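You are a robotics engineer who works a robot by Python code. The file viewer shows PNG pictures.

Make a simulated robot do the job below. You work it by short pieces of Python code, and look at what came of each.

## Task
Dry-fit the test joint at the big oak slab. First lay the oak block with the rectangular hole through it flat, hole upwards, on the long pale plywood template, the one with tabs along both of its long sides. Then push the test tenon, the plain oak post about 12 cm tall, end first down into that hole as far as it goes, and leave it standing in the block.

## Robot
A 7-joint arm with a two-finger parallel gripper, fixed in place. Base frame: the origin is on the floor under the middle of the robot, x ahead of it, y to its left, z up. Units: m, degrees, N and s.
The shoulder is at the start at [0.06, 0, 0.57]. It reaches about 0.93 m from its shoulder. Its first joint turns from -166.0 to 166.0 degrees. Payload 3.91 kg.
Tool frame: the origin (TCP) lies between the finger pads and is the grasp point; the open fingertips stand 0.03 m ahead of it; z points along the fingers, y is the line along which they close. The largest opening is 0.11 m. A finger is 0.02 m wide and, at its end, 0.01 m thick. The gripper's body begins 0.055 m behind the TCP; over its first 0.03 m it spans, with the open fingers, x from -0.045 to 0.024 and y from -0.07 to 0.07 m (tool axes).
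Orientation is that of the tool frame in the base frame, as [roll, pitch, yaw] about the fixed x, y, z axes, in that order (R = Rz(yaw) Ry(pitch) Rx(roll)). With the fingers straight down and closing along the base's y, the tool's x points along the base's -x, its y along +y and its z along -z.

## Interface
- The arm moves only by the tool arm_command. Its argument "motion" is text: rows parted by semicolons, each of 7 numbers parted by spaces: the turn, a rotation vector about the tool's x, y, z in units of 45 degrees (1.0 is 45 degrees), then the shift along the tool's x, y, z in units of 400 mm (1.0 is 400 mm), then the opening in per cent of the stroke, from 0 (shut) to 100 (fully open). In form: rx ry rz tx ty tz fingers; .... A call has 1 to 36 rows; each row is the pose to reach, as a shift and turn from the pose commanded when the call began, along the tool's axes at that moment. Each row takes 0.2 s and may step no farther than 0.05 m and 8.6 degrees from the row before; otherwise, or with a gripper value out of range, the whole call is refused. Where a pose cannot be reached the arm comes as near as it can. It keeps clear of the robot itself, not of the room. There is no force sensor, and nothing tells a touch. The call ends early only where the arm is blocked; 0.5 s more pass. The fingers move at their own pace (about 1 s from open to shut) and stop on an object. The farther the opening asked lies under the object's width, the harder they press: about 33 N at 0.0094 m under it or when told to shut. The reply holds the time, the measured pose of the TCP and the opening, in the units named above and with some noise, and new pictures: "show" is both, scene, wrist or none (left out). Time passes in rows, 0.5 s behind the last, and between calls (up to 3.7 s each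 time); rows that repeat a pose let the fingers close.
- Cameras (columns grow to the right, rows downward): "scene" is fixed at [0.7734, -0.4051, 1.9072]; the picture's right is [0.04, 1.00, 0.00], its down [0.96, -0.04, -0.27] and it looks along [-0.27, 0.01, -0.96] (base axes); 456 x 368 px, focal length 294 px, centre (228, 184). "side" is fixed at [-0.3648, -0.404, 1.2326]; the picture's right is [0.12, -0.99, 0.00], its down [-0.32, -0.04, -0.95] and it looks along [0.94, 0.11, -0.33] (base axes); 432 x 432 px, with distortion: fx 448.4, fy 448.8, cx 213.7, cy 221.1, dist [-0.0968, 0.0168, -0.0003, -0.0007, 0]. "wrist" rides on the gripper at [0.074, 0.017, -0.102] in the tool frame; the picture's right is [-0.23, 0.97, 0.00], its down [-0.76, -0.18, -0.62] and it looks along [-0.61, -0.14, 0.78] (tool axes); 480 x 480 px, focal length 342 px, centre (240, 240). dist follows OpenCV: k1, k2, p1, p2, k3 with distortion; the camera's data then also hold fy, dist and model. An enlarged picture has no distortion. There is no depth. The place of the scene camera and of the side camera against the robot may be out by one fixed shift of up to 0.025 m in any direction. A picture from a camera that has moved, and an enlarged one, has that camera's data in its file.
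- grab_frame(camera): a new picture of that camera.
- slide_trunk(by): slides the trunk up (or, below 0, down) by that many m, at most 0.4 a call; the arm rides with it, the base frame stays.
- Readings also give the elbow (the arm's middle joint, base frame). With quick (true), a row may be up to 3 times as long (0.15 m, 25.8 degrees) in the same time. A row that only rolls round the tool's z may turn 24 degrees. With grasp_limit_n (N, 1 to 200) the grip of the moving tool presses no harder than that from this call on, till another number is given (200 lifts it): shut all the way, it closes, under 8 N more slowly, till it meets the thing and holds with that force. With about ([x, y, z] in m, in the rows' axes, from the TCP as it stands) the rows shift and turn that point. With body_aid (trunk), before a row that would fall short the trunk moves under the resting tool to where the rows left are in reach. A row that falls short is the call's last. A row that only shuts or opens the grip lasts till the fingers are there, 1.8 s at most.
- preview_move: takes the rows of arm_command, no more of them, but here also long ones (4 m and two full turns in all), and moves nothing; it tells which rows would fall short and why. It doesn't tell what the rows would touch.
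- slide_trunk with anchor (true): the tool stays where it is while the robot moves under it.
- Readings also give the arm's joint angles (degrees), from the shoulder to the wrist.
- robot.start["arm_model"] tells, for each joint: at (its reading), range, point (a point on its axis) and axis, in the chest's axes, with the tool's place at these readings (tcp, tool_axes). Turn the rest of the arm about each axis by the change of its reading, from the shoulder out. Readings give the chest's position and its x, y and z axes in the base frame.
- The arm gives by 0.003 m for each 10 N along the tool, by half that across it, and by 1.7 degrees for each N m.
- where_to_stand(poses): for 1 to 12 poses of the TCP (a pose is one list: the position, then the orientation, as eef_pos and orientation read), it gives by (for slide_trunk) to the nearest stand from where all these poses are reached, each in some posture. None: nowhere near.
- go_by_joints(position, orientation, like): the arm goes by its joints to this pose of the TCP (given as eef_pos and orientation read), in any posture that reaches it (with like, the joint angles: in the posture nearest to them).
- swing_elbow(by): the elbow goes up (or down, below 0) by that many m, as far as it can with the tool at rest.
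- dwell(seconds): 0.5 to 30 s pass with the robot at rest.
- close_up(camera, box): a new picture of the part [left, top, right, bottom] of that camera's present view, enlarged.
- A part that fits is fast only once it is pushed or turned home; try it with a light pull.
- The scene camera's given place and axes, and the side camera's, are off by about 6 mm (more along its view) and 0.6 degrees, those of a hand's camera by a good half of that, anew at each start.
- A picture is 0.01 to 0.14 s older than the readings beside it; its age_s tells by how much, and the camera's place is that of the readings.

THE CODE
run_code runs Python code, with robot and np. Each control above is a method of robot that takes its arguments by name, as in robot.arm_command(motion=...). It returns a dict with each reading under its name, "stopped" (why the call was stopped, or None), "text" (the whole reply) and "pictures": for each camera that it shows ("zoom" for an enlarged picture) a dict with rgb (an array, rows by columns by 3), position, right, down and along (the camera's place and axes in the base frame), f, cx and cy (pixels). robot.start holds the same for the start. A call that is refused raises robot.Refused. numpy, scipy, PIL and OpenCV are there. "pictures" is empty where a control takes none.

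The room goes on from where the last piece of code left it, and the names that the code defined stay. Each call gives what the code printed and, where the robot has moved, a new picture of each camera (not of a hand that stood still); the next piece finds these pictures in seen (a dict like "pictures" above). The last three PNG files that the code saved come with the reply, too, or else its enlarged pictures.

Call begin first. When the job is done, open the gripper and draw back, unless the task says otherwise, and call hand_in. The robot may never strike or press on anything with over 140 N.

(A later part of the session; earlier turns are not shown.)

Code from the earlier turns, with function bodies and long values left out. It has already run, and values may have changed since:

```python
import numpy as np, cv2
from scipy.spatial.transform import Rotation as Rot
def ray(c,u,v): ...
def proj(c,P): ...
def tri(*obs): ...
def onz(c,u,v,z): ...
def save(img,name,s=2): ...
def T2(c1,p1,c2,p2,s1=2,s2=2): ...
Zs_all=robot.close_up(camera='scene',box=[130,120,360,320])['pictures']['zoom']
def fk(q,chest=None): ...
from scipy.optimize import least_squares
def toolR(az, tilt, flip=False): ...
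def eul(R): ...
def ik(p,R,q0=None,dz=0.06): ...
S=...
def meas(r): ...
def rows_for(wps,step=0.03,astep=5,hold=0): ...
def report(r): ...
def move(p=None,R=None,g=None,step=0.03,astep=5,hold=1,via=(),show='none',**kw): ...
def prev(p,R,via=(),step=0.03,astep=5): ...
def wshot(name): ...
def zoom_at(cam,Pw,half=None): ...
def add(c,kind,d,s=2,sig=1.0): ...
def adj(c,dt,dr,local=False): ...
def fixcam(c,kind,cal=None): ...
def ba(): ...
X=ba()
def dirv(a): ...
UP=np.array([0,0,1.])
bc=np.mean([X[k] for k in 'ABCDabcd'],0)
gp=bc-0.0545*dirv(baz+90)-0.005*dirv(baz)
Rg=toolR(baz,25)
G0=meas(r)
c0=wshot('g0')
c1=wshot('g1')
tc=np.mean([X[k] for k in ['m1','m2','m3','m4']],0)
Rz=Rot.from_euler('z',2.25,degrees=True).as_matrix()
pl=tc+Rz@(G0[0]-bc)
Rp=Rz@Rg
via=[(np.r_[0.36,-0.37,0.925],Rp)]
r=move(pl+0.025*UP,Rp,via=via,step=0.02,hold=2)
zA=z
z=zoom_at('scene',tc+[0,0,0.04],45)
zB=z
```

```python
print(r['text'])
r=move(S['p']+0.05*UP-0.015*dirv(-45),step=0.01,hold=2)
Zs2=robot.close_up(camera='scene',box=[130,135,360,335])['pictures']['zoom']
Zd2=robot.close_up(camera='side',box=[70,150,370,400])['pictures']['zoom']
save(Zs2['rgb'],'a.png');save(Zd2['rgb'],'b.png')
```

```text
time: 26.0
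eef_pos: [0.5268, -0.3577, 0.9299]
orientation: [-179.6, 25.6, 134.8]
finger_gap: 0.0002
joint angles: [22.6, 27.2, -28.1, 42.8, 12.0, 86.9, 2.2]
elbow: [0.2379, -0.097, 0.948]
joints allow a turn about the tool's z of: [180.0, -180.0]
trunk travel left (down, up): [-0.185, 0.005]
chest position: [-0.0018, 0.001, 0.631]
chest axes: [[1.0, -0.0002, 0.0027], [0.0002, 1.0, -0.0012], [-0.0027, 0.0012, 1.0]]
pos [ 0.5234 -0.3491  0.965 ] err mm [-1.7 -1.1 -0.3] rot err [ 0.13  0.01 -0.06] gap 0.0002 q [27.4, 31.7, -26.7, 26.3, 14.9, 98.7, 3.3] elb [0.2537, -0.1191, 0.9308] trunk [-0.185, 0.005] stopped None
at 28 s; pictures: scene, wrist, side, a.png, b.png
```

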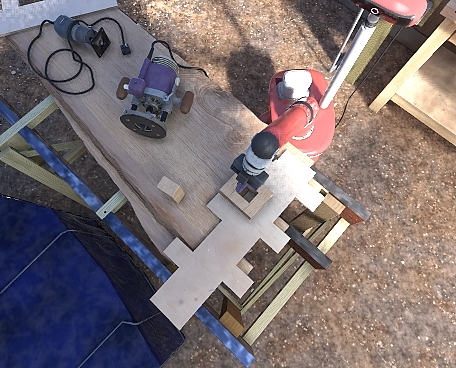

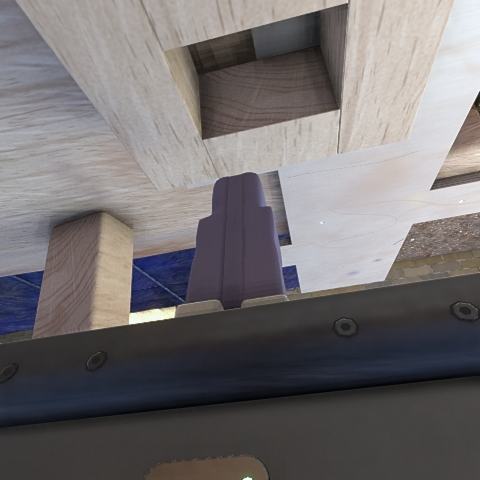

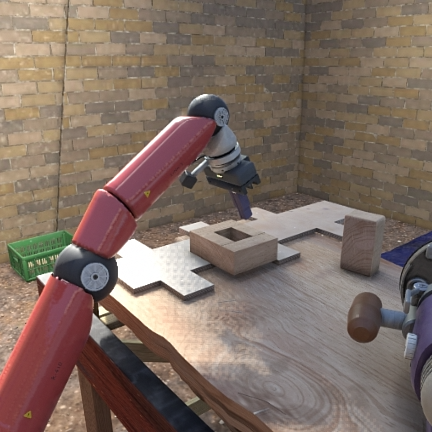

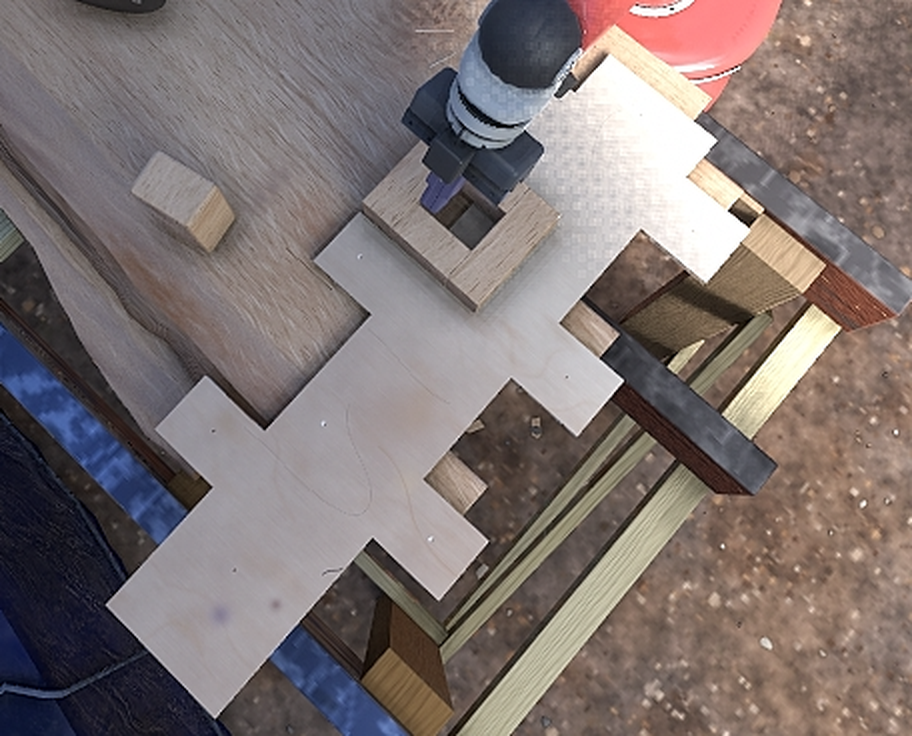

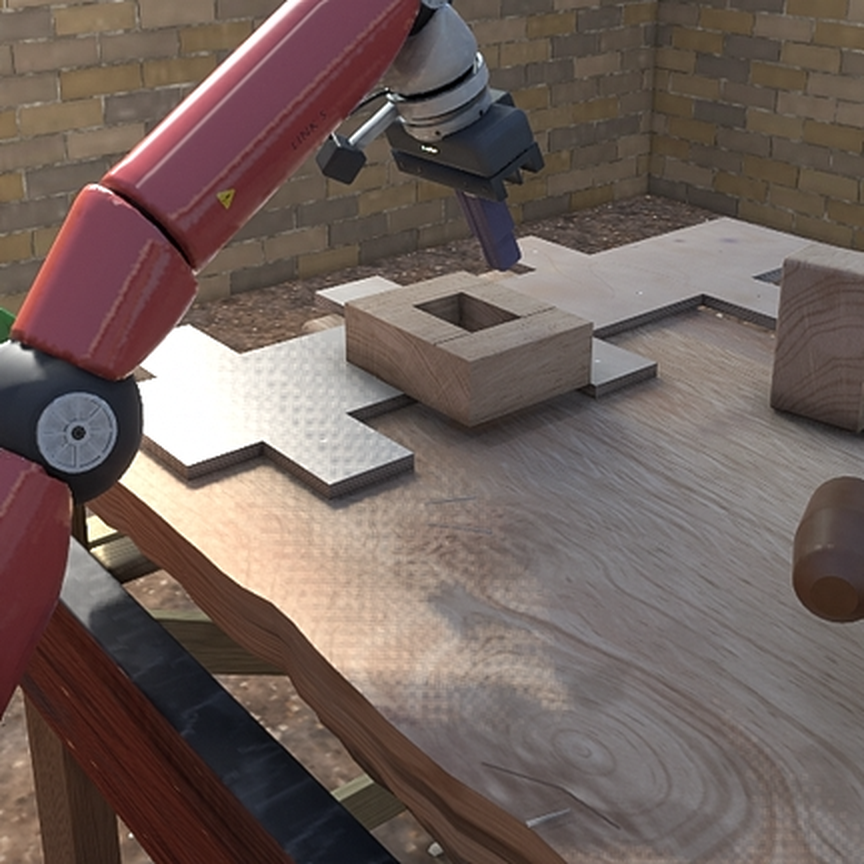

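```python
ZT=0.8474
def TS(c,d,z,kind='scene',s=2): 
    cc=fixcam(c,kind);return {k:onz(cc,u/s,v/s,z) for k,(u,v) in d.items()}
T0=TS(Zs_all,dict(n1=(608,67),n2=(715,150),t2=(688,187),k2=(640,238),m2=(560,330),m3=(512,382),m4=(372,318),mtab2=(317,264),f1=(112,600),f2=(218,710),r1=(622,386),r2=(576,437),q1=(748,242),q2=(701,290),k1=(531,148),m1=(422,267),tab=(518,58),tab2=(476,101),t1=(578,102),mtab=(361,217),g1=(487,541),g2=(440,597),h1=(209,376),h2=(160,430)),ZT)
T1=TS(Zs2,dict(n1=(609,54),t2=(688,177),k2=(640,230),m2=(560,322),m3=(513,378),m4=(370,314),mtab2=(313,260),f1=(106,604),f2=(217,720),r1=(623,381),r2=(577,435),q1=(749,231),q2=(704,282)),ZT)
def rigid(T0,T1):
    ks=[k for k in T1 if k in T0];a=np.array([T0[k][:2] for k in ks]);b=np.array([T1[k][:2] for k in ks])
    ac,bc_=a-a.mean(0),b-b.mean(0);th=np.arctan2((ac[:,0]*bc_[:,1]-ac[:,1]*bc_[:,0]).sum(),(ac*bc_).sum())
    R=np.array([[np.cos(th),-np.sin(th)],[np.sin(th),np.cos(th)]]);t=b.mean(0)-R@a.mean(0)
    d=R@tc[:2]+t-tc[:2]
    print('turn',np.degrees(th).round(2),'shift of cross',d,'uv',d@dirv(-45)[:2],d@dirv(45)[:2],'res',np.abs(a@R.T+t-b).max())
    return {k:np.r_[R@v[:2]+t,ZT] for k,v in T0.items()}
TN=rigid(T0,T1)
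def uv(p): return np.array([(p-tc)@dirv(-45),(p-tc)@dirv(45)])
for k in T0: print(k,T0[k][:2],uv(T0[k]),'->',TN[k][:2],uv(TN[k]))
B1=TS(zB,dict(B=(702,208),C=(476,456),D=(157,171),c=(456,306)),ZT+0.0485)
B1s=TS(zA,dict(A=(471,599),B=(149,449),C=(447,364),D=(784,498),b=(321,456),c=(447,420),a=(472,525)),ZT+0.0485,'side')
for k,v in list(B1.items())+list(B1s.items()):print(k,v,uv(v))
```

```text
turn 0.46 shift of cross [ 0.0497 -0.0038] uv 0.037849397832906424 0.03246326206533982 res 0.0025526665315359076
n1 [ 0.3089 -0.1575] [-0.3083 -0.0731] -> [ 0.3573 -0.1634] [-0.2698 -0.0431]
n2 [ 0.4067 -0.0555] [-0.3113  0.0682] -> [ 0.4543 -0.0606] [-0.2739  0.0981]
t2 [ 0.4457 -0.0879] [-0.2607  0.0728] -> [ 0.4936 -0.0928] [-0.2234  0.1031]
k2 [ 0.4979 -0.1426] [-0.1851  0.071 ] -> [ 0.5461 -0.1471] [-0.1479  0.102 ]
m2 [ 0.5889 -0.2313] [-0.0581  0.0726] -> [ 0.6378 -0.235 ] [-0.0209  0.1046]
m3 [ 0.6384 -0.2823] [0.013  0.0716] -> [ 0.6877 -0.2856] [0.0502 0.1041]
m4 [ 0.5692 -0.4169] [ 0.0592 -0.0725] -> [ 0.6197 -0.4208] [ 0.0976 -0.0396]
mtab2 [ 0.5116 -0.4704] [ 0.0563 -0.1511] -> [ 0.5625 -0.4747] [ 0.0954 -0.1181]
f1 [ 0.8255 -0.6674] [ 0.4176 -0.0684] -> [ 0.878  -0.6692] [ 0.456  -0.0326]
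f2 [ 0.924  -0.5686] [0.4174 0.0711] -> [ 0.9757 -0.5696] [0.4546 0.1069]
r1 [ 0.6466 -0.1753] [-0.0569  0.153 ] -> [ 0.6951 -0.1786] [-0.0202  0.185 ]
r2 [ 0.6938 -0.2243] [0.0112 0.1517] -> [ 0.7427 -0.2272] [0.0478 0.1843]
q1 [ 0.5065 -0.034 ] [-0.2558  0.1539] -> [ 0.5539 -0.0384] [-0.2192  0.1843]
q2 [ 0.5542 -0.0872] [-0.1845  0.15  ] -> [ 0.602  -0.0912] [-0.1479  0.1809]
k1 [ 0.3966 -0.2458] [-0.1838 -0.0736] -> [ 0.4457 -0.251 ] [-0.1454 -0.0426]
m1 [ 0.5191 -0.3648] [-0.0131 -0.0711] -> [ 0.5691 -0.369 ] [ 0.0253 -0.0388]
tab [ 0.2945 -0.252 ] [-0.2516 -0.1502] -> [ 0.3437 -0.2581] [-0.2125 -0.1197]
tab2 [ 0.3418 -0.2996] [-0.1845 -0.1504] -> [ 0.3913 -0.3053] [-0.1454 -0.1194]
t1 [ 0.3474 -0.1926] [-0.2562 -0.0708] -> [ 0.3961 -0.1983] [-0.2178 -0.0404]
mtab [ 0.464  -0.4245] [-0.0098 -0.1523] -> [ 0.5146 -0.4292] [ 0.0293 -0.1199]
g1 [ 0.7868 -0.3162] [0.1418 0.1525] -> [ 0.8364 -0.3183] [0.1784 0.1861]
g2 [ 0.835  -0.3629] [0.209  0.1536] -> [ 0.885  -0.3646] [0.2456 0.1877]
h1 [ 0.6205 -0.5785] [ 0.2098 -0.1506] -> [ 0.6722 -0.582 ] [ 0.2488 -0.1164]
h2 [ 0.671  -0.6256] [ 0.2788 -0.1482] -> [ 0.7231 -0.6287] [ 0.3178 -0.1135]
B [ 0.539  -0.2342  0.8959] [-0.0913  0.0353]
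C [ 0.6226 -0.3181  0.8959] [0.0271 0.0351]
D [ 0.5179 -0.4235  0.8959] [ 0.0276 -0.1135]
c [ 0.5703 -0.3218  0.8959] [-0.0072 -0.0045]
A [ 0.4358 -0.3392  0.8959] [-0.0901 -0.1119]
B [ 0.5391 -0.2338  0.8959] [-0.0916  0.0357]
C [ 0.6271 -0.3163  0.8959] [0.029  0.0395]
D [ 0.5194 -0.4232  0.8959] [ 0.0285 -0.1122]
b [ 0.5388 -0.286   0.8959] [-0.0548 -0.0015]
c [ 0.5743 -0.3208  0.8959] [-0.0051 -0.001 ]
a [ 0.4887 -0.3353  0.8959] [-0.0554 -0.0718]
at 28 s; pictures: none, as the robot has not moved
```

```python
def UV(u,v,z): p=tc+u*dirv(-45)+v*dirv(45);p[2]=z;return p
Rv=toolR(-45,4)
a1=UV(-0.125,-0.068,0.935)
via=[(UV(-0.10,-0.068,0.96),toolR(-45,12))]
prev(UV(-0.125,-0.068,0.871),Rv,via+[(a1,Rv)])
r=move(a1,Rv,via=via,step=0.02,hold=2)
r=move(UV(-0.125,-0.068,0.885),Rv,step=0.01,hold=2)
z=zoom_at('side',UV(-0.12,-0.07,0.86),40);save(z['rgb'],'a.png')
p,R=meas(r);print([proj(fixcam(z,'side'),p+R@[x,y,.03])*2 for x,y in[(.01,.01),(.01,-.01),(-.01,-.01)]])
```

```text
8 every row is in reach
pos [ 0.4417 -0.2846  0.9338] err mm [-0.4 -1.2 -1.2] rot err [-0.07  0.07 -0.01] gap 0.0002 q [18.6, 20.1, -30.8, 49.3, 10.8, 108.8, 1.4] elb [0.2076, -0.0661, 0.9725] trunk [-0.185, 0.005] stopped None
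pos [ 0.4424 -0.2837  0.8843] err mm [ 0.3 -0.3 -0.7] rot err [-0.07  0.07 -0.01] gap 0.0002 q [15.0, 15.8, -30.4, 64.2, 7.9, 97.8, 2.3] elb [0.1843, -0.0527, 0.981] trunk [-0.185, 0.005] stopped None
[array([382.227 , 482.7638]), array([447.6951, 519.7209]), array([534.323 , 483.1966])]
at 32 s; pictures: scene, wrist, side, a.png
```

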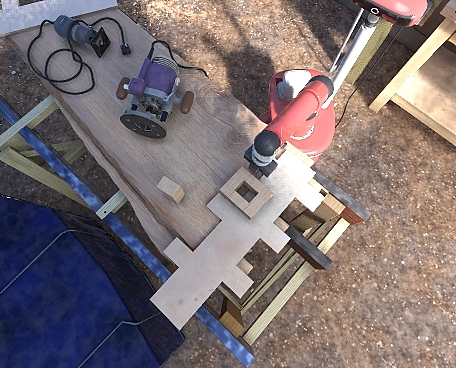

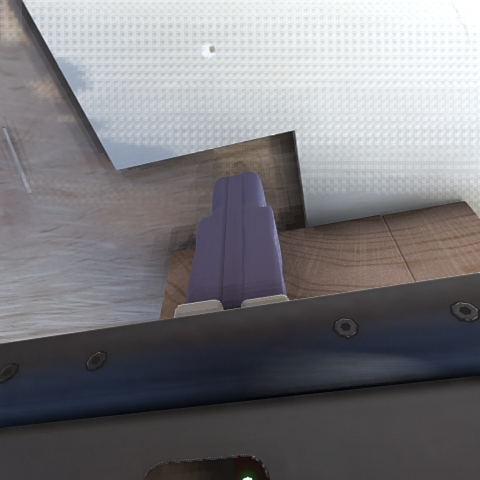

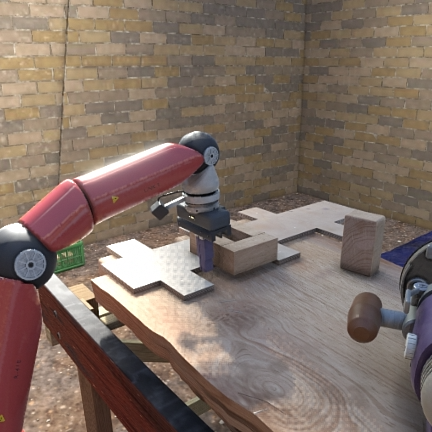

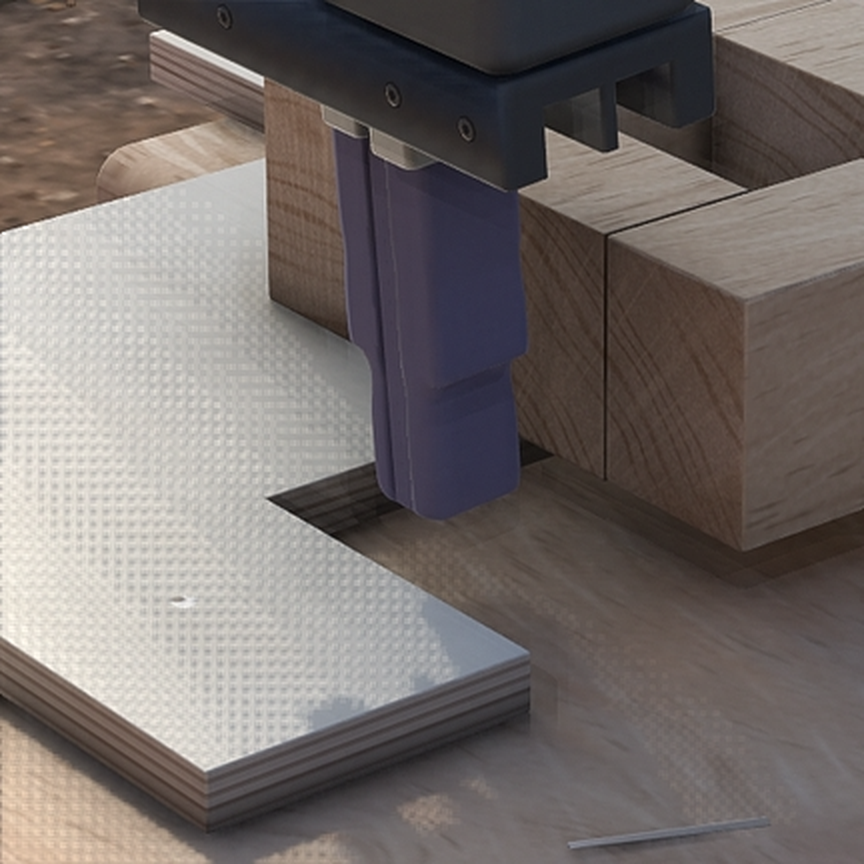

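```python
r=move(UV(-0.125,-0.062,0.871),Rv,step=0.005,hold=1)
r=move(UV(-0.152,-0.062,0.871),Rv,step=0.003,hold=2)
z=zoom_at('side',UV(-0.12,-0.07,0.86),60);save(z['rgb'],'a.png')
Zs3=robot.close_up(camera='scene',box=[130,135,360,335])['pictures']['zoom'];save(Zs3['rgb'],'b.png')
```

```text
pos [ 0.4459 -0.2792  0.8718] err mm [-0.5 -0.   0.8] rot err [-0.07  0.07 -0.01] gap 0.0002 q [13.8, 15.1, -30.1, 67.5, 7.3, 95.2, 3.2] elb [0.1793, -0.0485, 0.9844] trunk [-0.185, 0.005] stopped None
pos [ 0.4281 -0.2626  0.8716] err mm [ 0.8 -2.5  0.6] rot err [-0.35 -0.35  0.1 ] gap 0.0002 q [11.2, 10.2, -29.6, 73.4, 4.7, 93.1, 5.3] elb [0.1481, -0.0376, 0.9919] trunk [-0.185, 0.005] stopped None
at 36 s; pictures: scene, wrist, side, a.png, b.png
```

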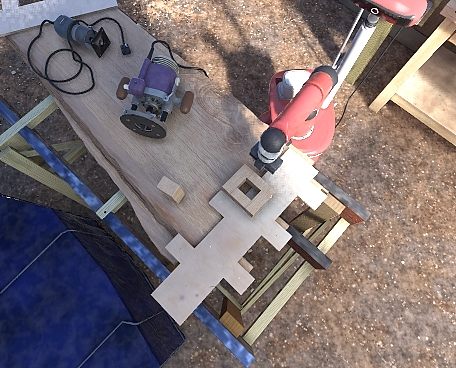

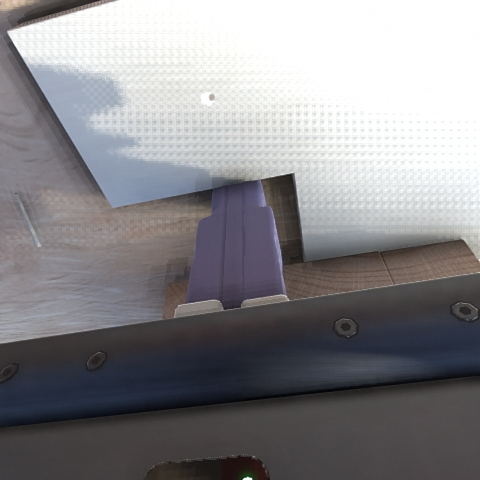

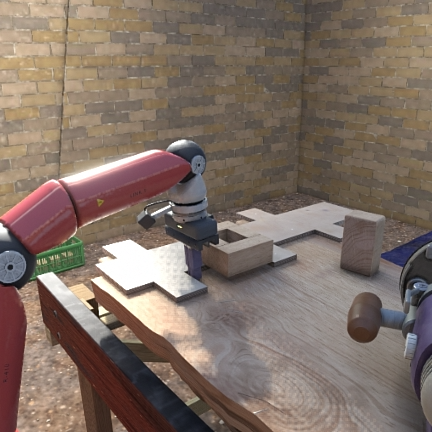

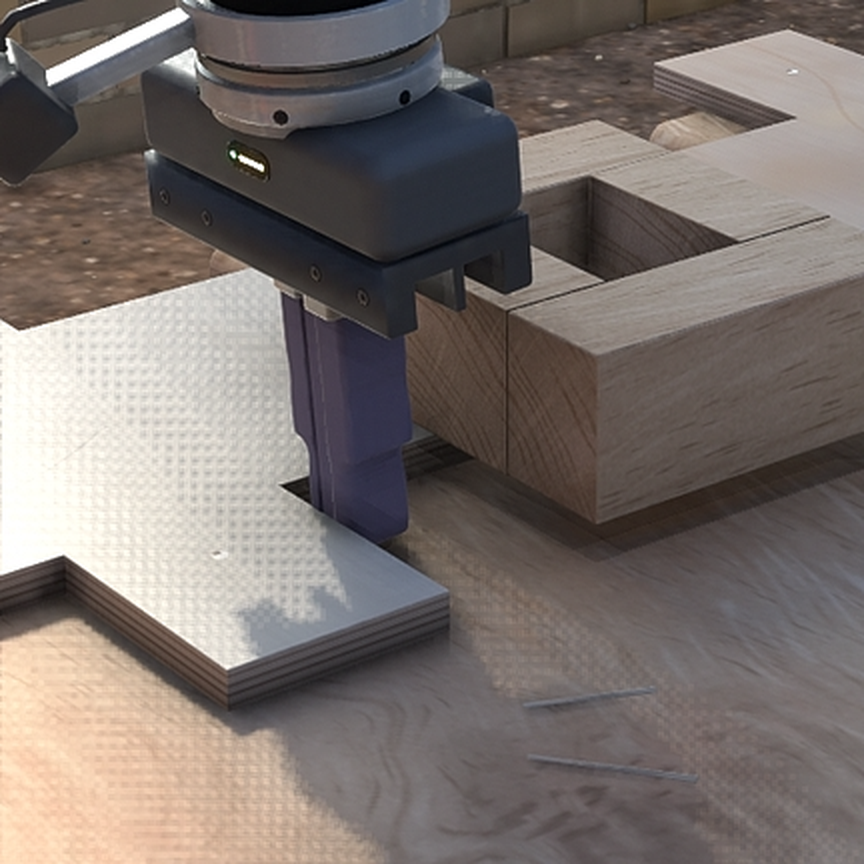

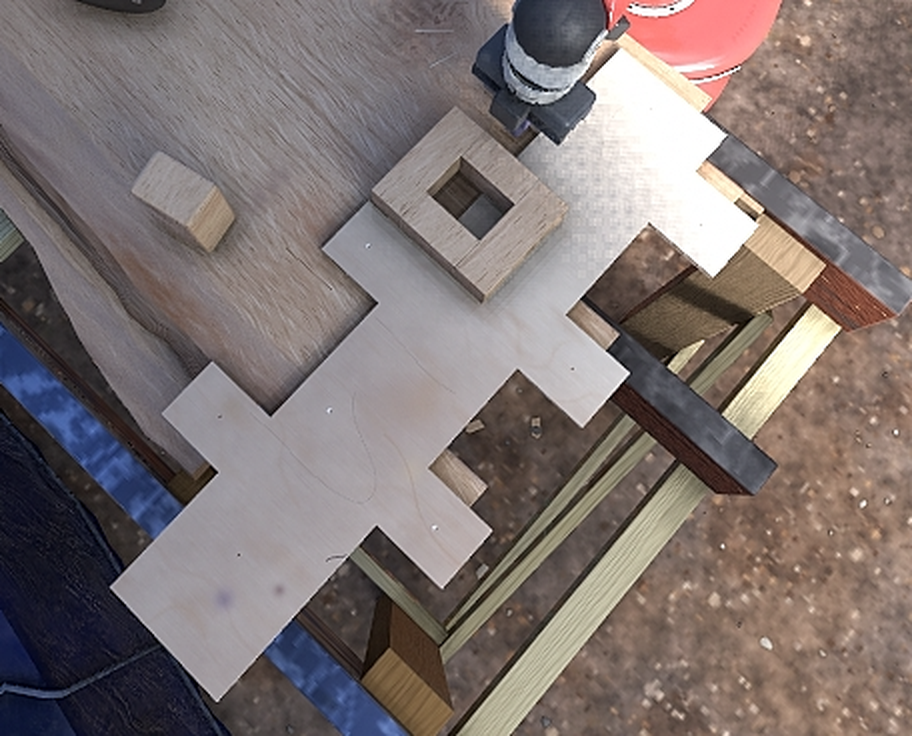

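```python
r=move(UV(-0.178,-0.060,0.871),Rv,step=0.003,hold=2)
r=move(UV(-0.169,-0.060,0.871),Rv,step=0.005,hold=0)
r=move(UV(-0.169,-0.060,0.94),Rv,step=0.015,hold=1)
Zs3=robot.close_up(camera='scene',box=[130,135,360,335])['pictures']['zoom'];save(Zs3['rgb'],'b.png')
```

```text
pos [ 0.4105 -0.2429  0.8713] err mm [ 0.2 -2.6  0.3] rot err [-0.35 -0.21  0.09] gap 0.0002 q [8.8, 5.5, -28.6, 78.6, 2.0, 92.1, 8.0] elb [0.1271, -0.0279, 1.0017] trunk [-0.185, 0.005] stopped None
pos [ 0.4157 -0.2473  0.8722] err mm [-1.  -0.6  1.2] rot err [-0.07  0.07 -0.01] gap 0.0002 q [9.5, 7.2, -28.8, 76.8, 2.9, 92.8, 7.2] elb [0.1347, -0.0302, 0.9968] trunk [-0.185, 0.005] stopped None
pos [ 0.4154 -0.2489  0.9396] err mm [-1.3 -2.2 -0.4] rot err [-0.14 -0.   -0.01] gap 0.0002 q [12.7, 11.7, -29.6, 59.5, 5.7, 106.1, 5.2] elb [0.1602, -0.0379, 0.9906] trunk [-0.185, 0.005] stopped None
at 41 s; pictures: scene, wrist, side, b.png
```

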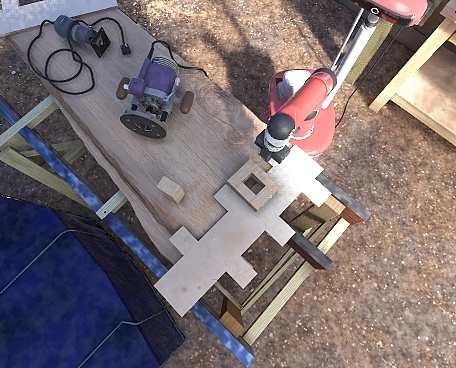

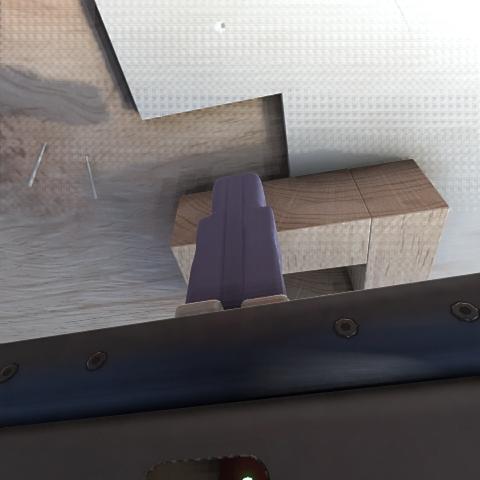

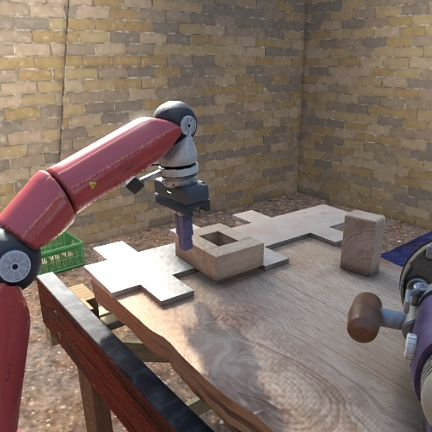

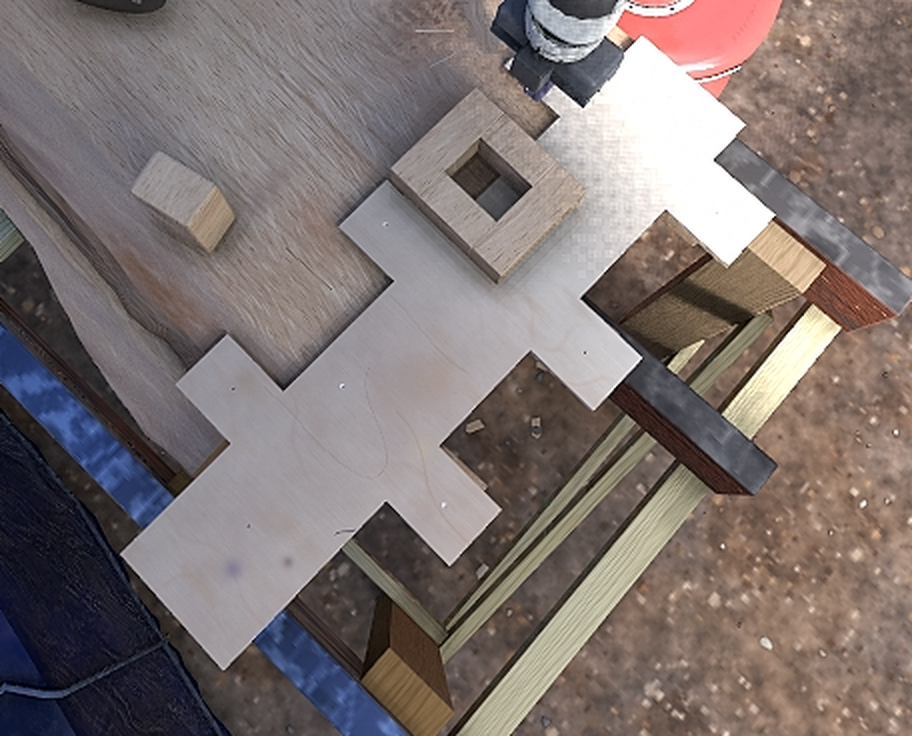

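```python
T1=TS(Zs3,dict(n1=(641,35),n2=(745,125),t2=(714,160),k2=(667,210),m2=(582,297),m3=(532,351),m4=(392,282),mtab2=(339,225),f1=(121,552),f2=(227,669),r1=(642,357),r2=(594,410),q1=(776,215),q2=(728,265),k1=(559,117),g1=(501,510),g2=(450,565),h1=(227,335),h2=(176,384)),ZT)
TN=rigid(T0,T1)
for k in ['k2','m2','r1','r2','n1','f1']: print(k,TN[k],uv(TN[k]))
B1=TS(Zs3,dict(A=(477,88),B=(586,188),C=(500,272),D=(390,169)),ZT+0.0485)
for k,v in B1.items():print(k,v,uv(v))
Rw=toolR(-45,18)
prev(UV(-0.085,0.135,0.868),Rw,[(UV(-0.12,0.135,0.94),Rw)])
```

```text
turn -2.25 shift of cross [0.0221 0.0199] uv 0.0015756582622510373 0.029722047658782908 res 0.0031522169409183842
k2 [ 0.5272 -0.1197  0.8474] [-0.1806  0.1079]
m2 [ 0.6146 -0.2118  0.8474] [-0.0537  0.1046]
r1 [ 0.6745 -0.1582  0.8474] [-0.0492  0.1849]
r2 [ 0.7198 -0.209   0.8474] [0.0187 0.1809]
n1 [ 0.3378 -0.1271  0.8474] [-0.3093 -0.0313]
f1 [ 0.834  -0.6569  0.8474] [ 0.4162 -0.055 ]
A [ 0.4069 -0.3059  0.8959] [-0.134  -0.1088]
B [ 0.5139 -0.207   0.8959] [-0.1283  0.0368]
C [ 0.5927 -0.2954  0.8959] [-0.0101  0.03  ]
D [ 0.487  -0.3954  0.8959] [-0.0141 -0.1154]
10 every row is in reach
at 41 s; pictures: scene, wrist, side
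```

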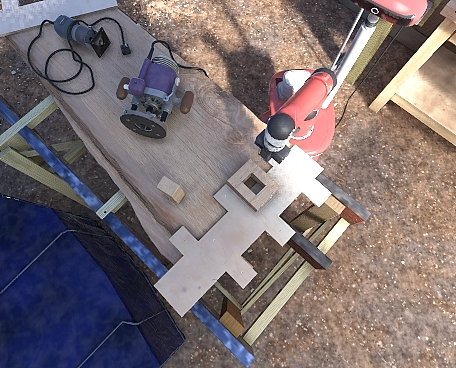

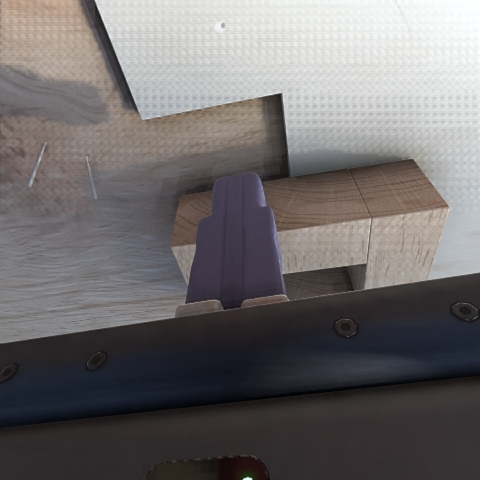

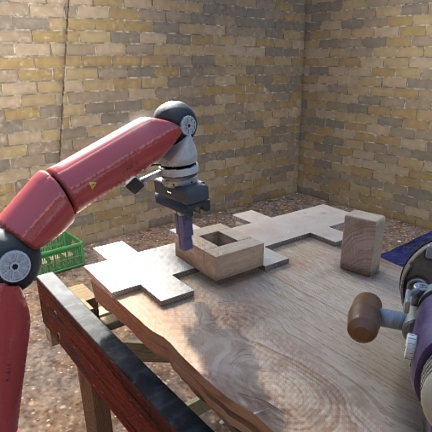

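```python
r=move(UV(-0.090,0.135,0.91),Rw,via=[(UV(-0.12,0.135,0.945),Rw)],step=0.02,hold=1)
r=move(UV(-0.090,0.132,0.866),Rw,step=0.008,hold=2)
assert abs(meas(r)[0][2]-0.866)<0.003
r=move(UV(-0.090,0.100,0.866),Rw,step=0.003,hold=2)
Zs3=robot.close_up(camera='scene',box=[130,135,360,335])['pictures']['zoom'];save(Zs3['rgb'],'b.png')
```

```text
pos [ 0.6107 -0.1657  0.9092] err mm [ 0.3 -1.1 -0.8] rot err [ 0.14  0.   -0.07] gap 0.0002 q [3.1, 29.4, -24.4, 39.8, 5.2, 96.1, 23.6] elb [0.2714, -0.0268, 0.9412] trunk [-0.185, 0.005] stopped None
pos [ 0.608  -0.1692  0.8657] err mm [-0.3 -2.4 -0.3] rot err [ 0.14  0.   -0.07] gap 0.0002 q [-0.1, 24.7, -24.7, 55.5, 3.0, 85.1, 24.2] elb [0.2469, -0.0196, 0.9547] trunk [-0.185, 0.005] stopped None
pos [ 0.5854 -0.1876  0.8674] err mm [-0.3  1.8  1.4] rot err [ 0.41 -0.13  0.12] gap 0.0002 q [1.2, 21.4, -25.1, 60.3, 2.9, 83.3, 21.7] elb [0.2296, -0.0221, 0.965] trunk [-0.185, 0.005] stopped None
at 48 s; pictures: scene, wrist, side, b.png
```

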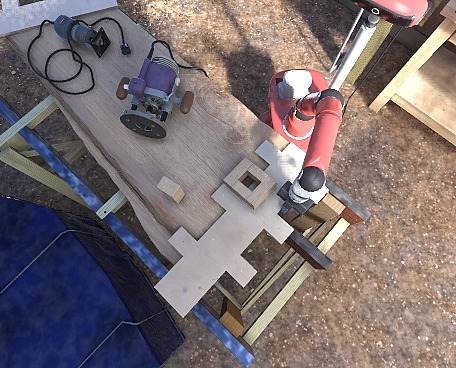

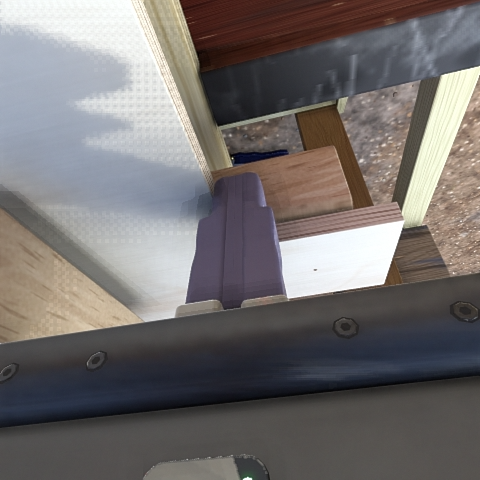

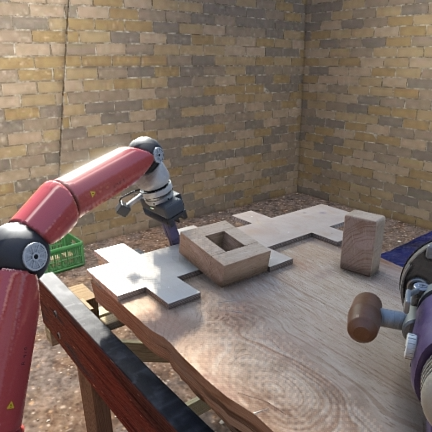

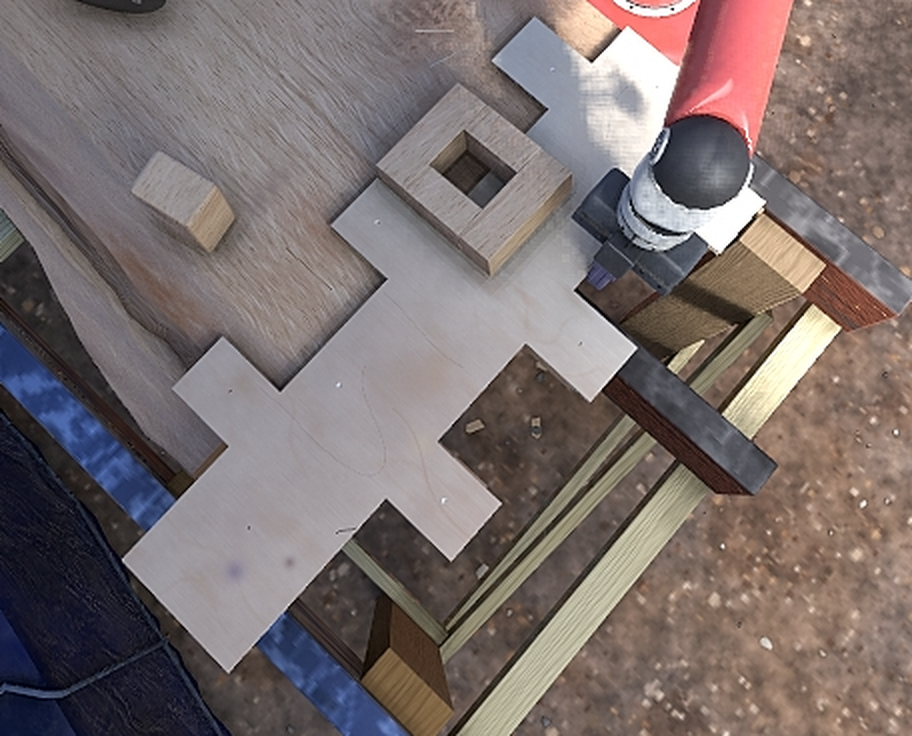

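```python
T1=TS(Zs3,dict(n1=(627,27),t1=(592,62),tab=(534,15),tab2=(492,61),m2=(576,290),m3=(526,345),m4=(386,279),mtab2=(331,223),f1=(123,559),f2=(230,672),r1=(637,348),r2=(590,402),k1=(548,108),g1=(502,504),g2=(452,561),h1=(222,336),h2=(172,387)),ZT)
TN=rigid(T0,T1)
for k in ['k2','m2','r1','r2','n1','f1']: print(k,TN[k],uv(TN[k]),uv(TN[k])-uv(T0[k]))
z=zoom_at('side',UV(-0.07,-0.05,0.86),60);save(z['rgb'],'a.png')
```

```text
turn -0.55 shift of cross [0.0167 0.0135] uv 0.002277809055872329 0.021320798639154627 res 0.0026271042005561185
k2 [ 0.5163 -0.1284  0.8474] [-0.1822  0.0941] [0.003  0.0231]
m2 [ 0.6064 -0.2179  0.8474] [-0.0552  0.0945] [0.003  0.0219]
r1 [ 0.6647 -0.1625  0.8474] [-0.0531  0.1749] [0.0037 0.0219]
r2 [ 0.7114 -0.212   0.8474] [0.0149 0.173 ] [0.0037 0.0212]
n1 [ 0.3272 -0.1414  0.8474] [-0.3067 -0.0489] [0.0016 0.0243]
f1 [ 0.8389 -0.6562  0.8474] [ 0.4192 -0.051 ] [0.0016 0.0173]
at 48 s; pictures: a.png
```

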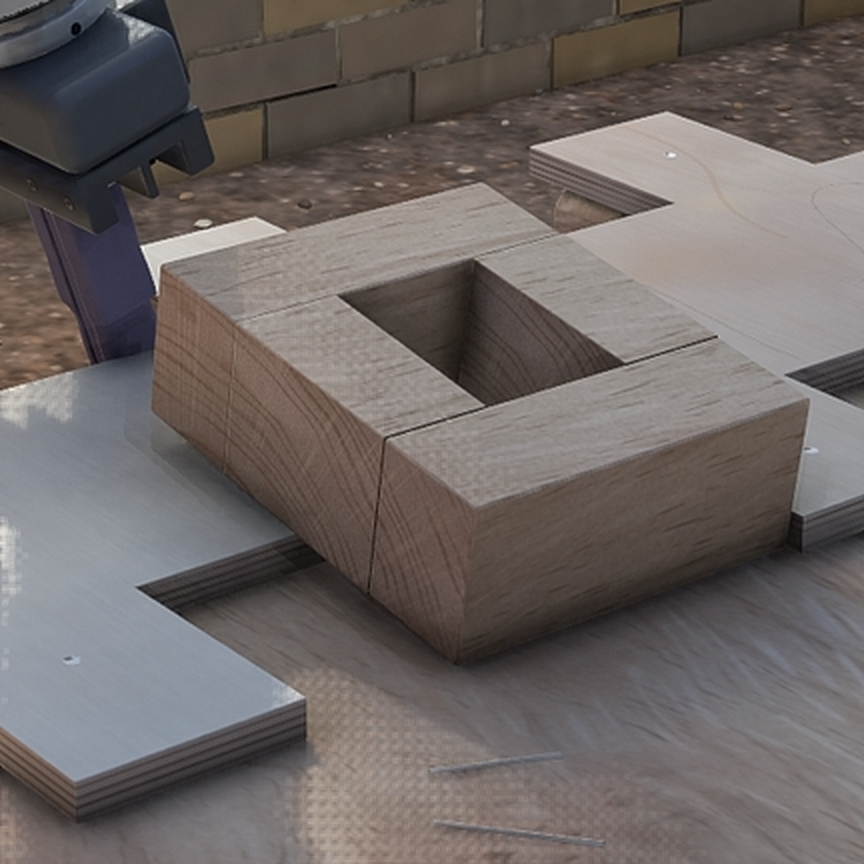

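```python
Rw2=toolR(-45,36)
r=move(UV(-0.095,0.125,0.866),Rw,step=0.01,hold=0)
via=[(UV(-0.095,0.125,0.91),Rw),(UV(-0.04,0.20,0.91),Rw2)]
prev(UV(-0.014,0.198,0.863),Rw2,via)
r=move(UV(-0.014,0.198,0.89),Rw2,via=via,step=0.02,hold=1)
r=move(UV(-0.014,0.196,0.863),Rw2,step=0.008,hold=2)
assert abs(meas(r)[0][2]-0.863)<0.003
r=move(UV(-0.014,0.161,0.863),Rw2,step=0.003,hold=2)
r=move(UV(-0.014,0.18,0.863),Rw2,step=0.01,hold=0)
r=move(UV(-0.03,0.18,0.92),Rw2,step=0.02,hold=1)
Zs3=robot.close_up(camera='scene',box=[130,135,360,335])['pictures']['zoom'];save(Zs3['rgb'],'b.png')
```

```text
pos [ 0.6    -0.1688  0.8664] err mm [ 0.2 -0.6  0.4] rot err [ 0.14  0.   -0.07] gap 0.0002 q [-0.6, 22.9, -24.6, 58.2, 2.3, 84.1, 24.2] elb [0.2391, -0.0128, 0.9596] trunk [-0.185, 0.005] stopped None
8 every row is in reach
pos [ 0.7077 -0.1756  0.8913] err mm [-1.  -1.8  1.3] rot err [ 0.07  0.07 -0.2 ] gap 0.0002 q [0.3, 37.7, -25.8, 34.2, -0.7, 78.4, 28.5] elb [0.3142, -0.0179, 0.9075] trunk [-0.185, 0.005] stopped None
pos [ 0.7066 -0.1768  0.8641] err mm [-0.7 -1.6  1.1] rot err [ 0.07  0.07 -0.2 ] gap 0.0002 q [-2.3, 34.5, -26.4, 45.1, -2.2, 71.0, 29.6] elb [0.3007, -0.0057, 0.9203] trunk [-0.185, 0.005] stopped None
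pos [ 0.6833 -0.1981  0.8639] err mm [0.8 1.9 0.9] rot err [ 0.3  -0.16  0.13] gap 0.0002 q [-3.1, 29.9, -29.3, 53.6, -0.5, 66.4, 26.4] elb [0.2747, -0.0048, 0.9409] trunk [-0.185, 0.005] stopped None
pos [ 0.6942 -0.1887  0.8634] err mm [-1.8 -2.1  0.4] rot err [ 0.07  0.07 -0.1 ] gap 0.0002 q [-3.2, 32.5, -29.2, 49.3, -0.5, 68.9, 27.7] elb [0.2896, -0.0078, 0.9275] trunk [-0.185, 0.005] stopped None
pos [ 0.6831 -0.1754  0.9195] err mm [-1.6 -0.2 -0.5] rot err [ 0.07  0.07 -0.1 ] gap 0.0002 q [-0.5, 34.9, -28.4, 34.4, 0.8, 80.9, 26.6] elb [0.3027, -0.0174, 0.9175] trunk [-0.185, 0.005] stopped None
at 58 s; pictures: scene, wrist, side, b.png
```

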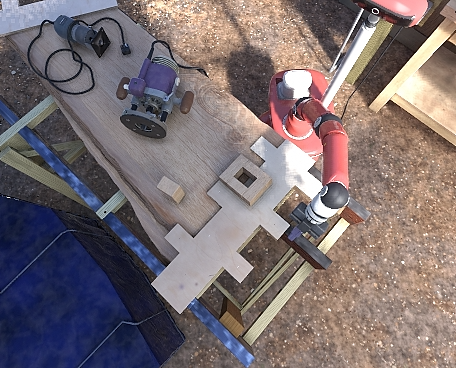

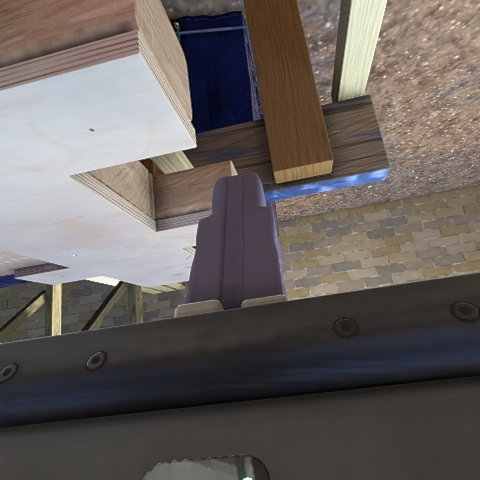

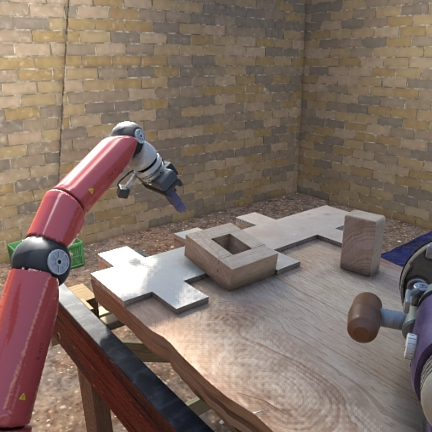

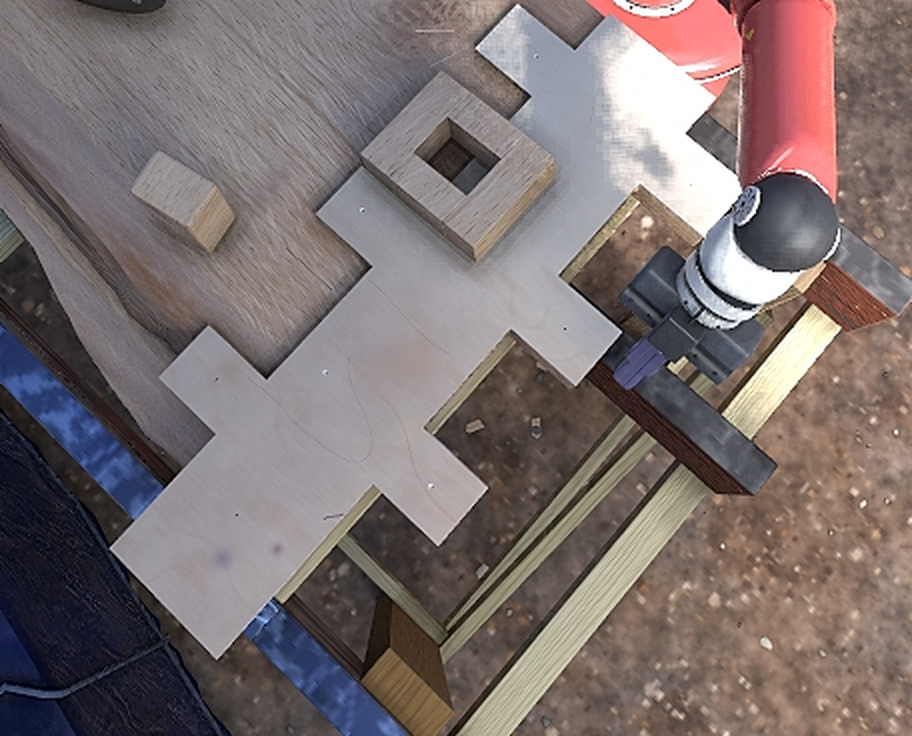

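```python
T1=TS(Zs3,dict(n1=(608,14),t1=(577,50),tab=(518,4),tab2=(475,48),m2=(559,276),m3=(511,329),m4=(371,267),mtab2=(315,212),f1=(111,549),f2=(218,659),r1=(621,333),r2=(575,385),k1=(529,97),k2=(639,184),g1=(487,488),g2=(439,545),h1=(209,325),h2=(160,378)),ZT)
TN=rigid(T0,T1)
for k in ['n1','f1']: print(k,uv(TN[k])-uv(T0[k]))
zA=zoom_at('side',UV(-0.07,-0.07,0.87),56);save(zA['rgb'],'a.png')
zB=zoom_at('scene',UV(-0.07,-0.07,0.87),38);save(zB['rgb'],'b.png')
```

```text
turn 0.11 shift of cross [ 0.0028 -0.0009] uv 0.002600785278633406 0.0013150977438443146 res 0.0019164936689161638
n1 [0.0027 0.0007]
f1 [0.0027 0.0021]
at 58 s; pictures: a.png, b.png
```

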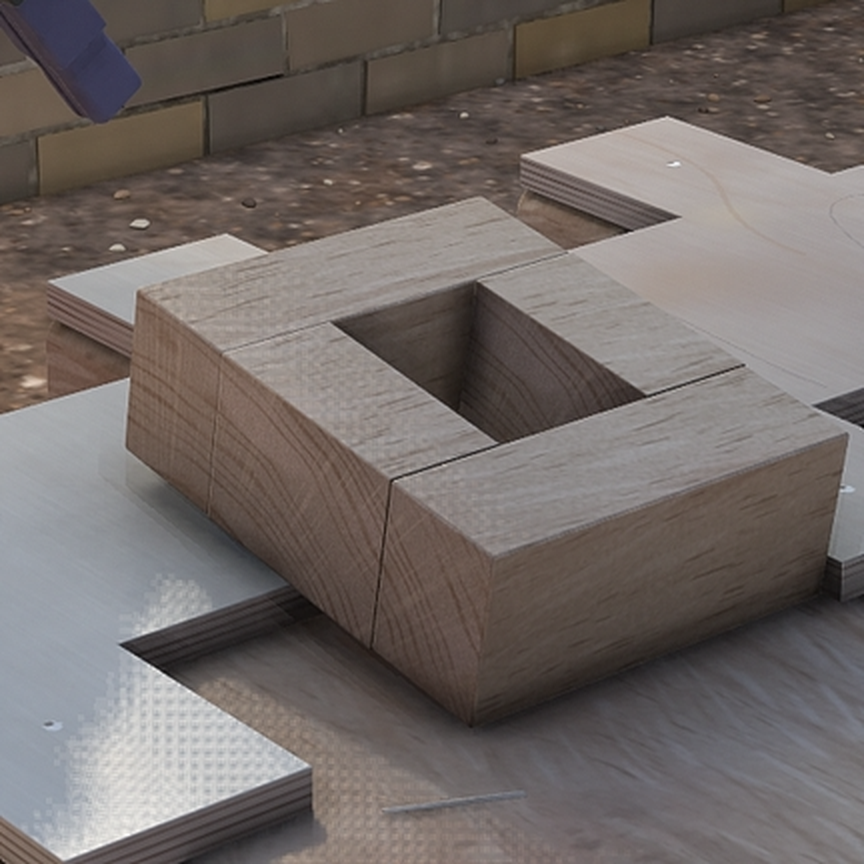

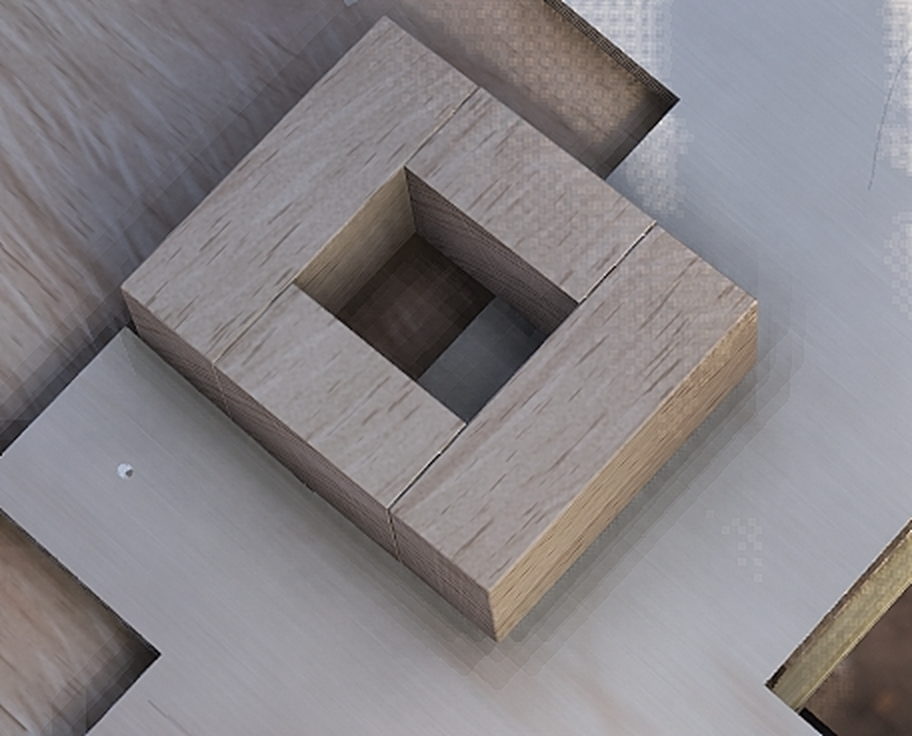

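```python
# block frame: x along u (short), y along v (long), origin at top centre
hx,hy,ix,iy,H=0.0594,0.0742,0.025,0.035,0.0485
BM=dict(A=(-hx,-hy,0),B=(-hx,hy,0),C=(hx,hy,0),D=(hx,-hy,0),a=(-ix,-iy,0),b=(-ix,iy,0),c=(ix,iy,0),d=(ix,-iy,0))
BM.update({k+'b':(BM[k][0],BM[k][1],-H) for k in 'ABCD'})
def fitblock(obs,p0,az0=-45):
    def f(x):
        R=(Rot.from_rotvec(x[3:])*Rot.from_euler('z',az0,degrees=True)).as_matrix()
        return np.concatenate([proj(fixcam(c,k),x[:3]+R@BM[n])*2-q for c,k,d in obs for n,q in d.items()])
    s=least_squares(f,np.r_[p0,0,0,0]);R=(Rot.from_rotvec(s.x[3:])*Rot.from_euler('z',az0,degrees=True))
    print('block',s.x[:3],'uv',uv(s.x[:3]),'rpy',R.as_euler('xyz',degrees=True),'rms',np.sqrt((s.fun**2).mean()))
    return s.x[:3],R.as_matrix()
bp,bR=fitblock([(zB,'scene',dict(A=(386,16),B=(757,300),C=(491,591),D=(122,287),a=(406,167),b=(582,302),c=(467,424),d=(294,282),Cb=(499,641))),
(zA,'side',dict(A=(493,559),B=(137,291),C=(475,197),D=(849,435),a=(503,442),b=(331,322),c=(477,282),d=(647,397),Ab=(473,726),Bb=(127,447)))],UV(-.07,-.07,.89))
for k in ['Ab','Bb','Cb','Db']:print(k,bp+bR@BM[k],uv(bp+bR@BM[k]))
```

```text
block [ 0.4764 -0.3294  0.8966] uv [-0.0683 -0.0763] rpy [  9.2617   0.053  -44.8363] rms 1.5271181795200846
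Ab [ 0.3881 -0.3339  0.8368] [-0.1276 -0.1419]
Bb [ 0.4914 -0.23    0.8607] [-0.128   0.0046]
Cb [ 0.5756 -0.3138  0.8606] [-0.0092  0.0049]
Db [ 0.4723 -0.4176  0.8367] [-0.0088 -0.1416]
at 58 s; pictures: none, as the robot has not moved
```

```python
prel=np.array([-0.0038,0.0546,-0.0108]);Rrel=toolR(0,25)
def toolfor(p,R): return p+R@prel,R@Rrel
g2p,g2R=toolfor(bp,bR);n=bR[:,2]
Rb=Rot.from_euler('z',-45,degrees=True).as_matrix()
tgt=UV(0.001,0.001,ZT+H)
via=[(UV(-0.10,0.12,0.975),toolR(-45,30))]
prev(g2p+0.055*n,g2R,via)
prev(*toolfor(tgt+0.025*UP,Rb),via+[(g2p+0.055*n,g2R)])
r=move(g2p+0.06*n,g2R,g=55,via=via,step=0.025,hold=3)
c=wshot('w6');save(c['rgb'],'a.png');cc=fixcam(c,'wrist')
for k in 'ABCDabcd': print(k,proj(cc,bp+bR@BM[k])*2)
```

```text
10 every row is in reach
14 every row is in reach
pos [ 0.5044 -0.2938  0.9537] err mm [-1.7  0.4 -0.3] rot err [ 0.14 -0.01 -0.23] gap 0.0602 q [16.1, 15.7, -28.5, 55.4, 14.7, 84.9, 7.2] elb [0.1844, -0.0531, 0.9817] trunk [-0.185, 0.005] stopped None
A [-293.8864  230.5327]
B [507.2677   6.8188]
C [573.7492 412.252 ]
D [132.7059 496.4961]
a [ 42.5025 307.8806]
b [346.9863 235.0578]
c [417.2872 373.8729]
d [178.6498 422.9592]
at 62 s; pictures: scene, wrist, side, a.png
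```

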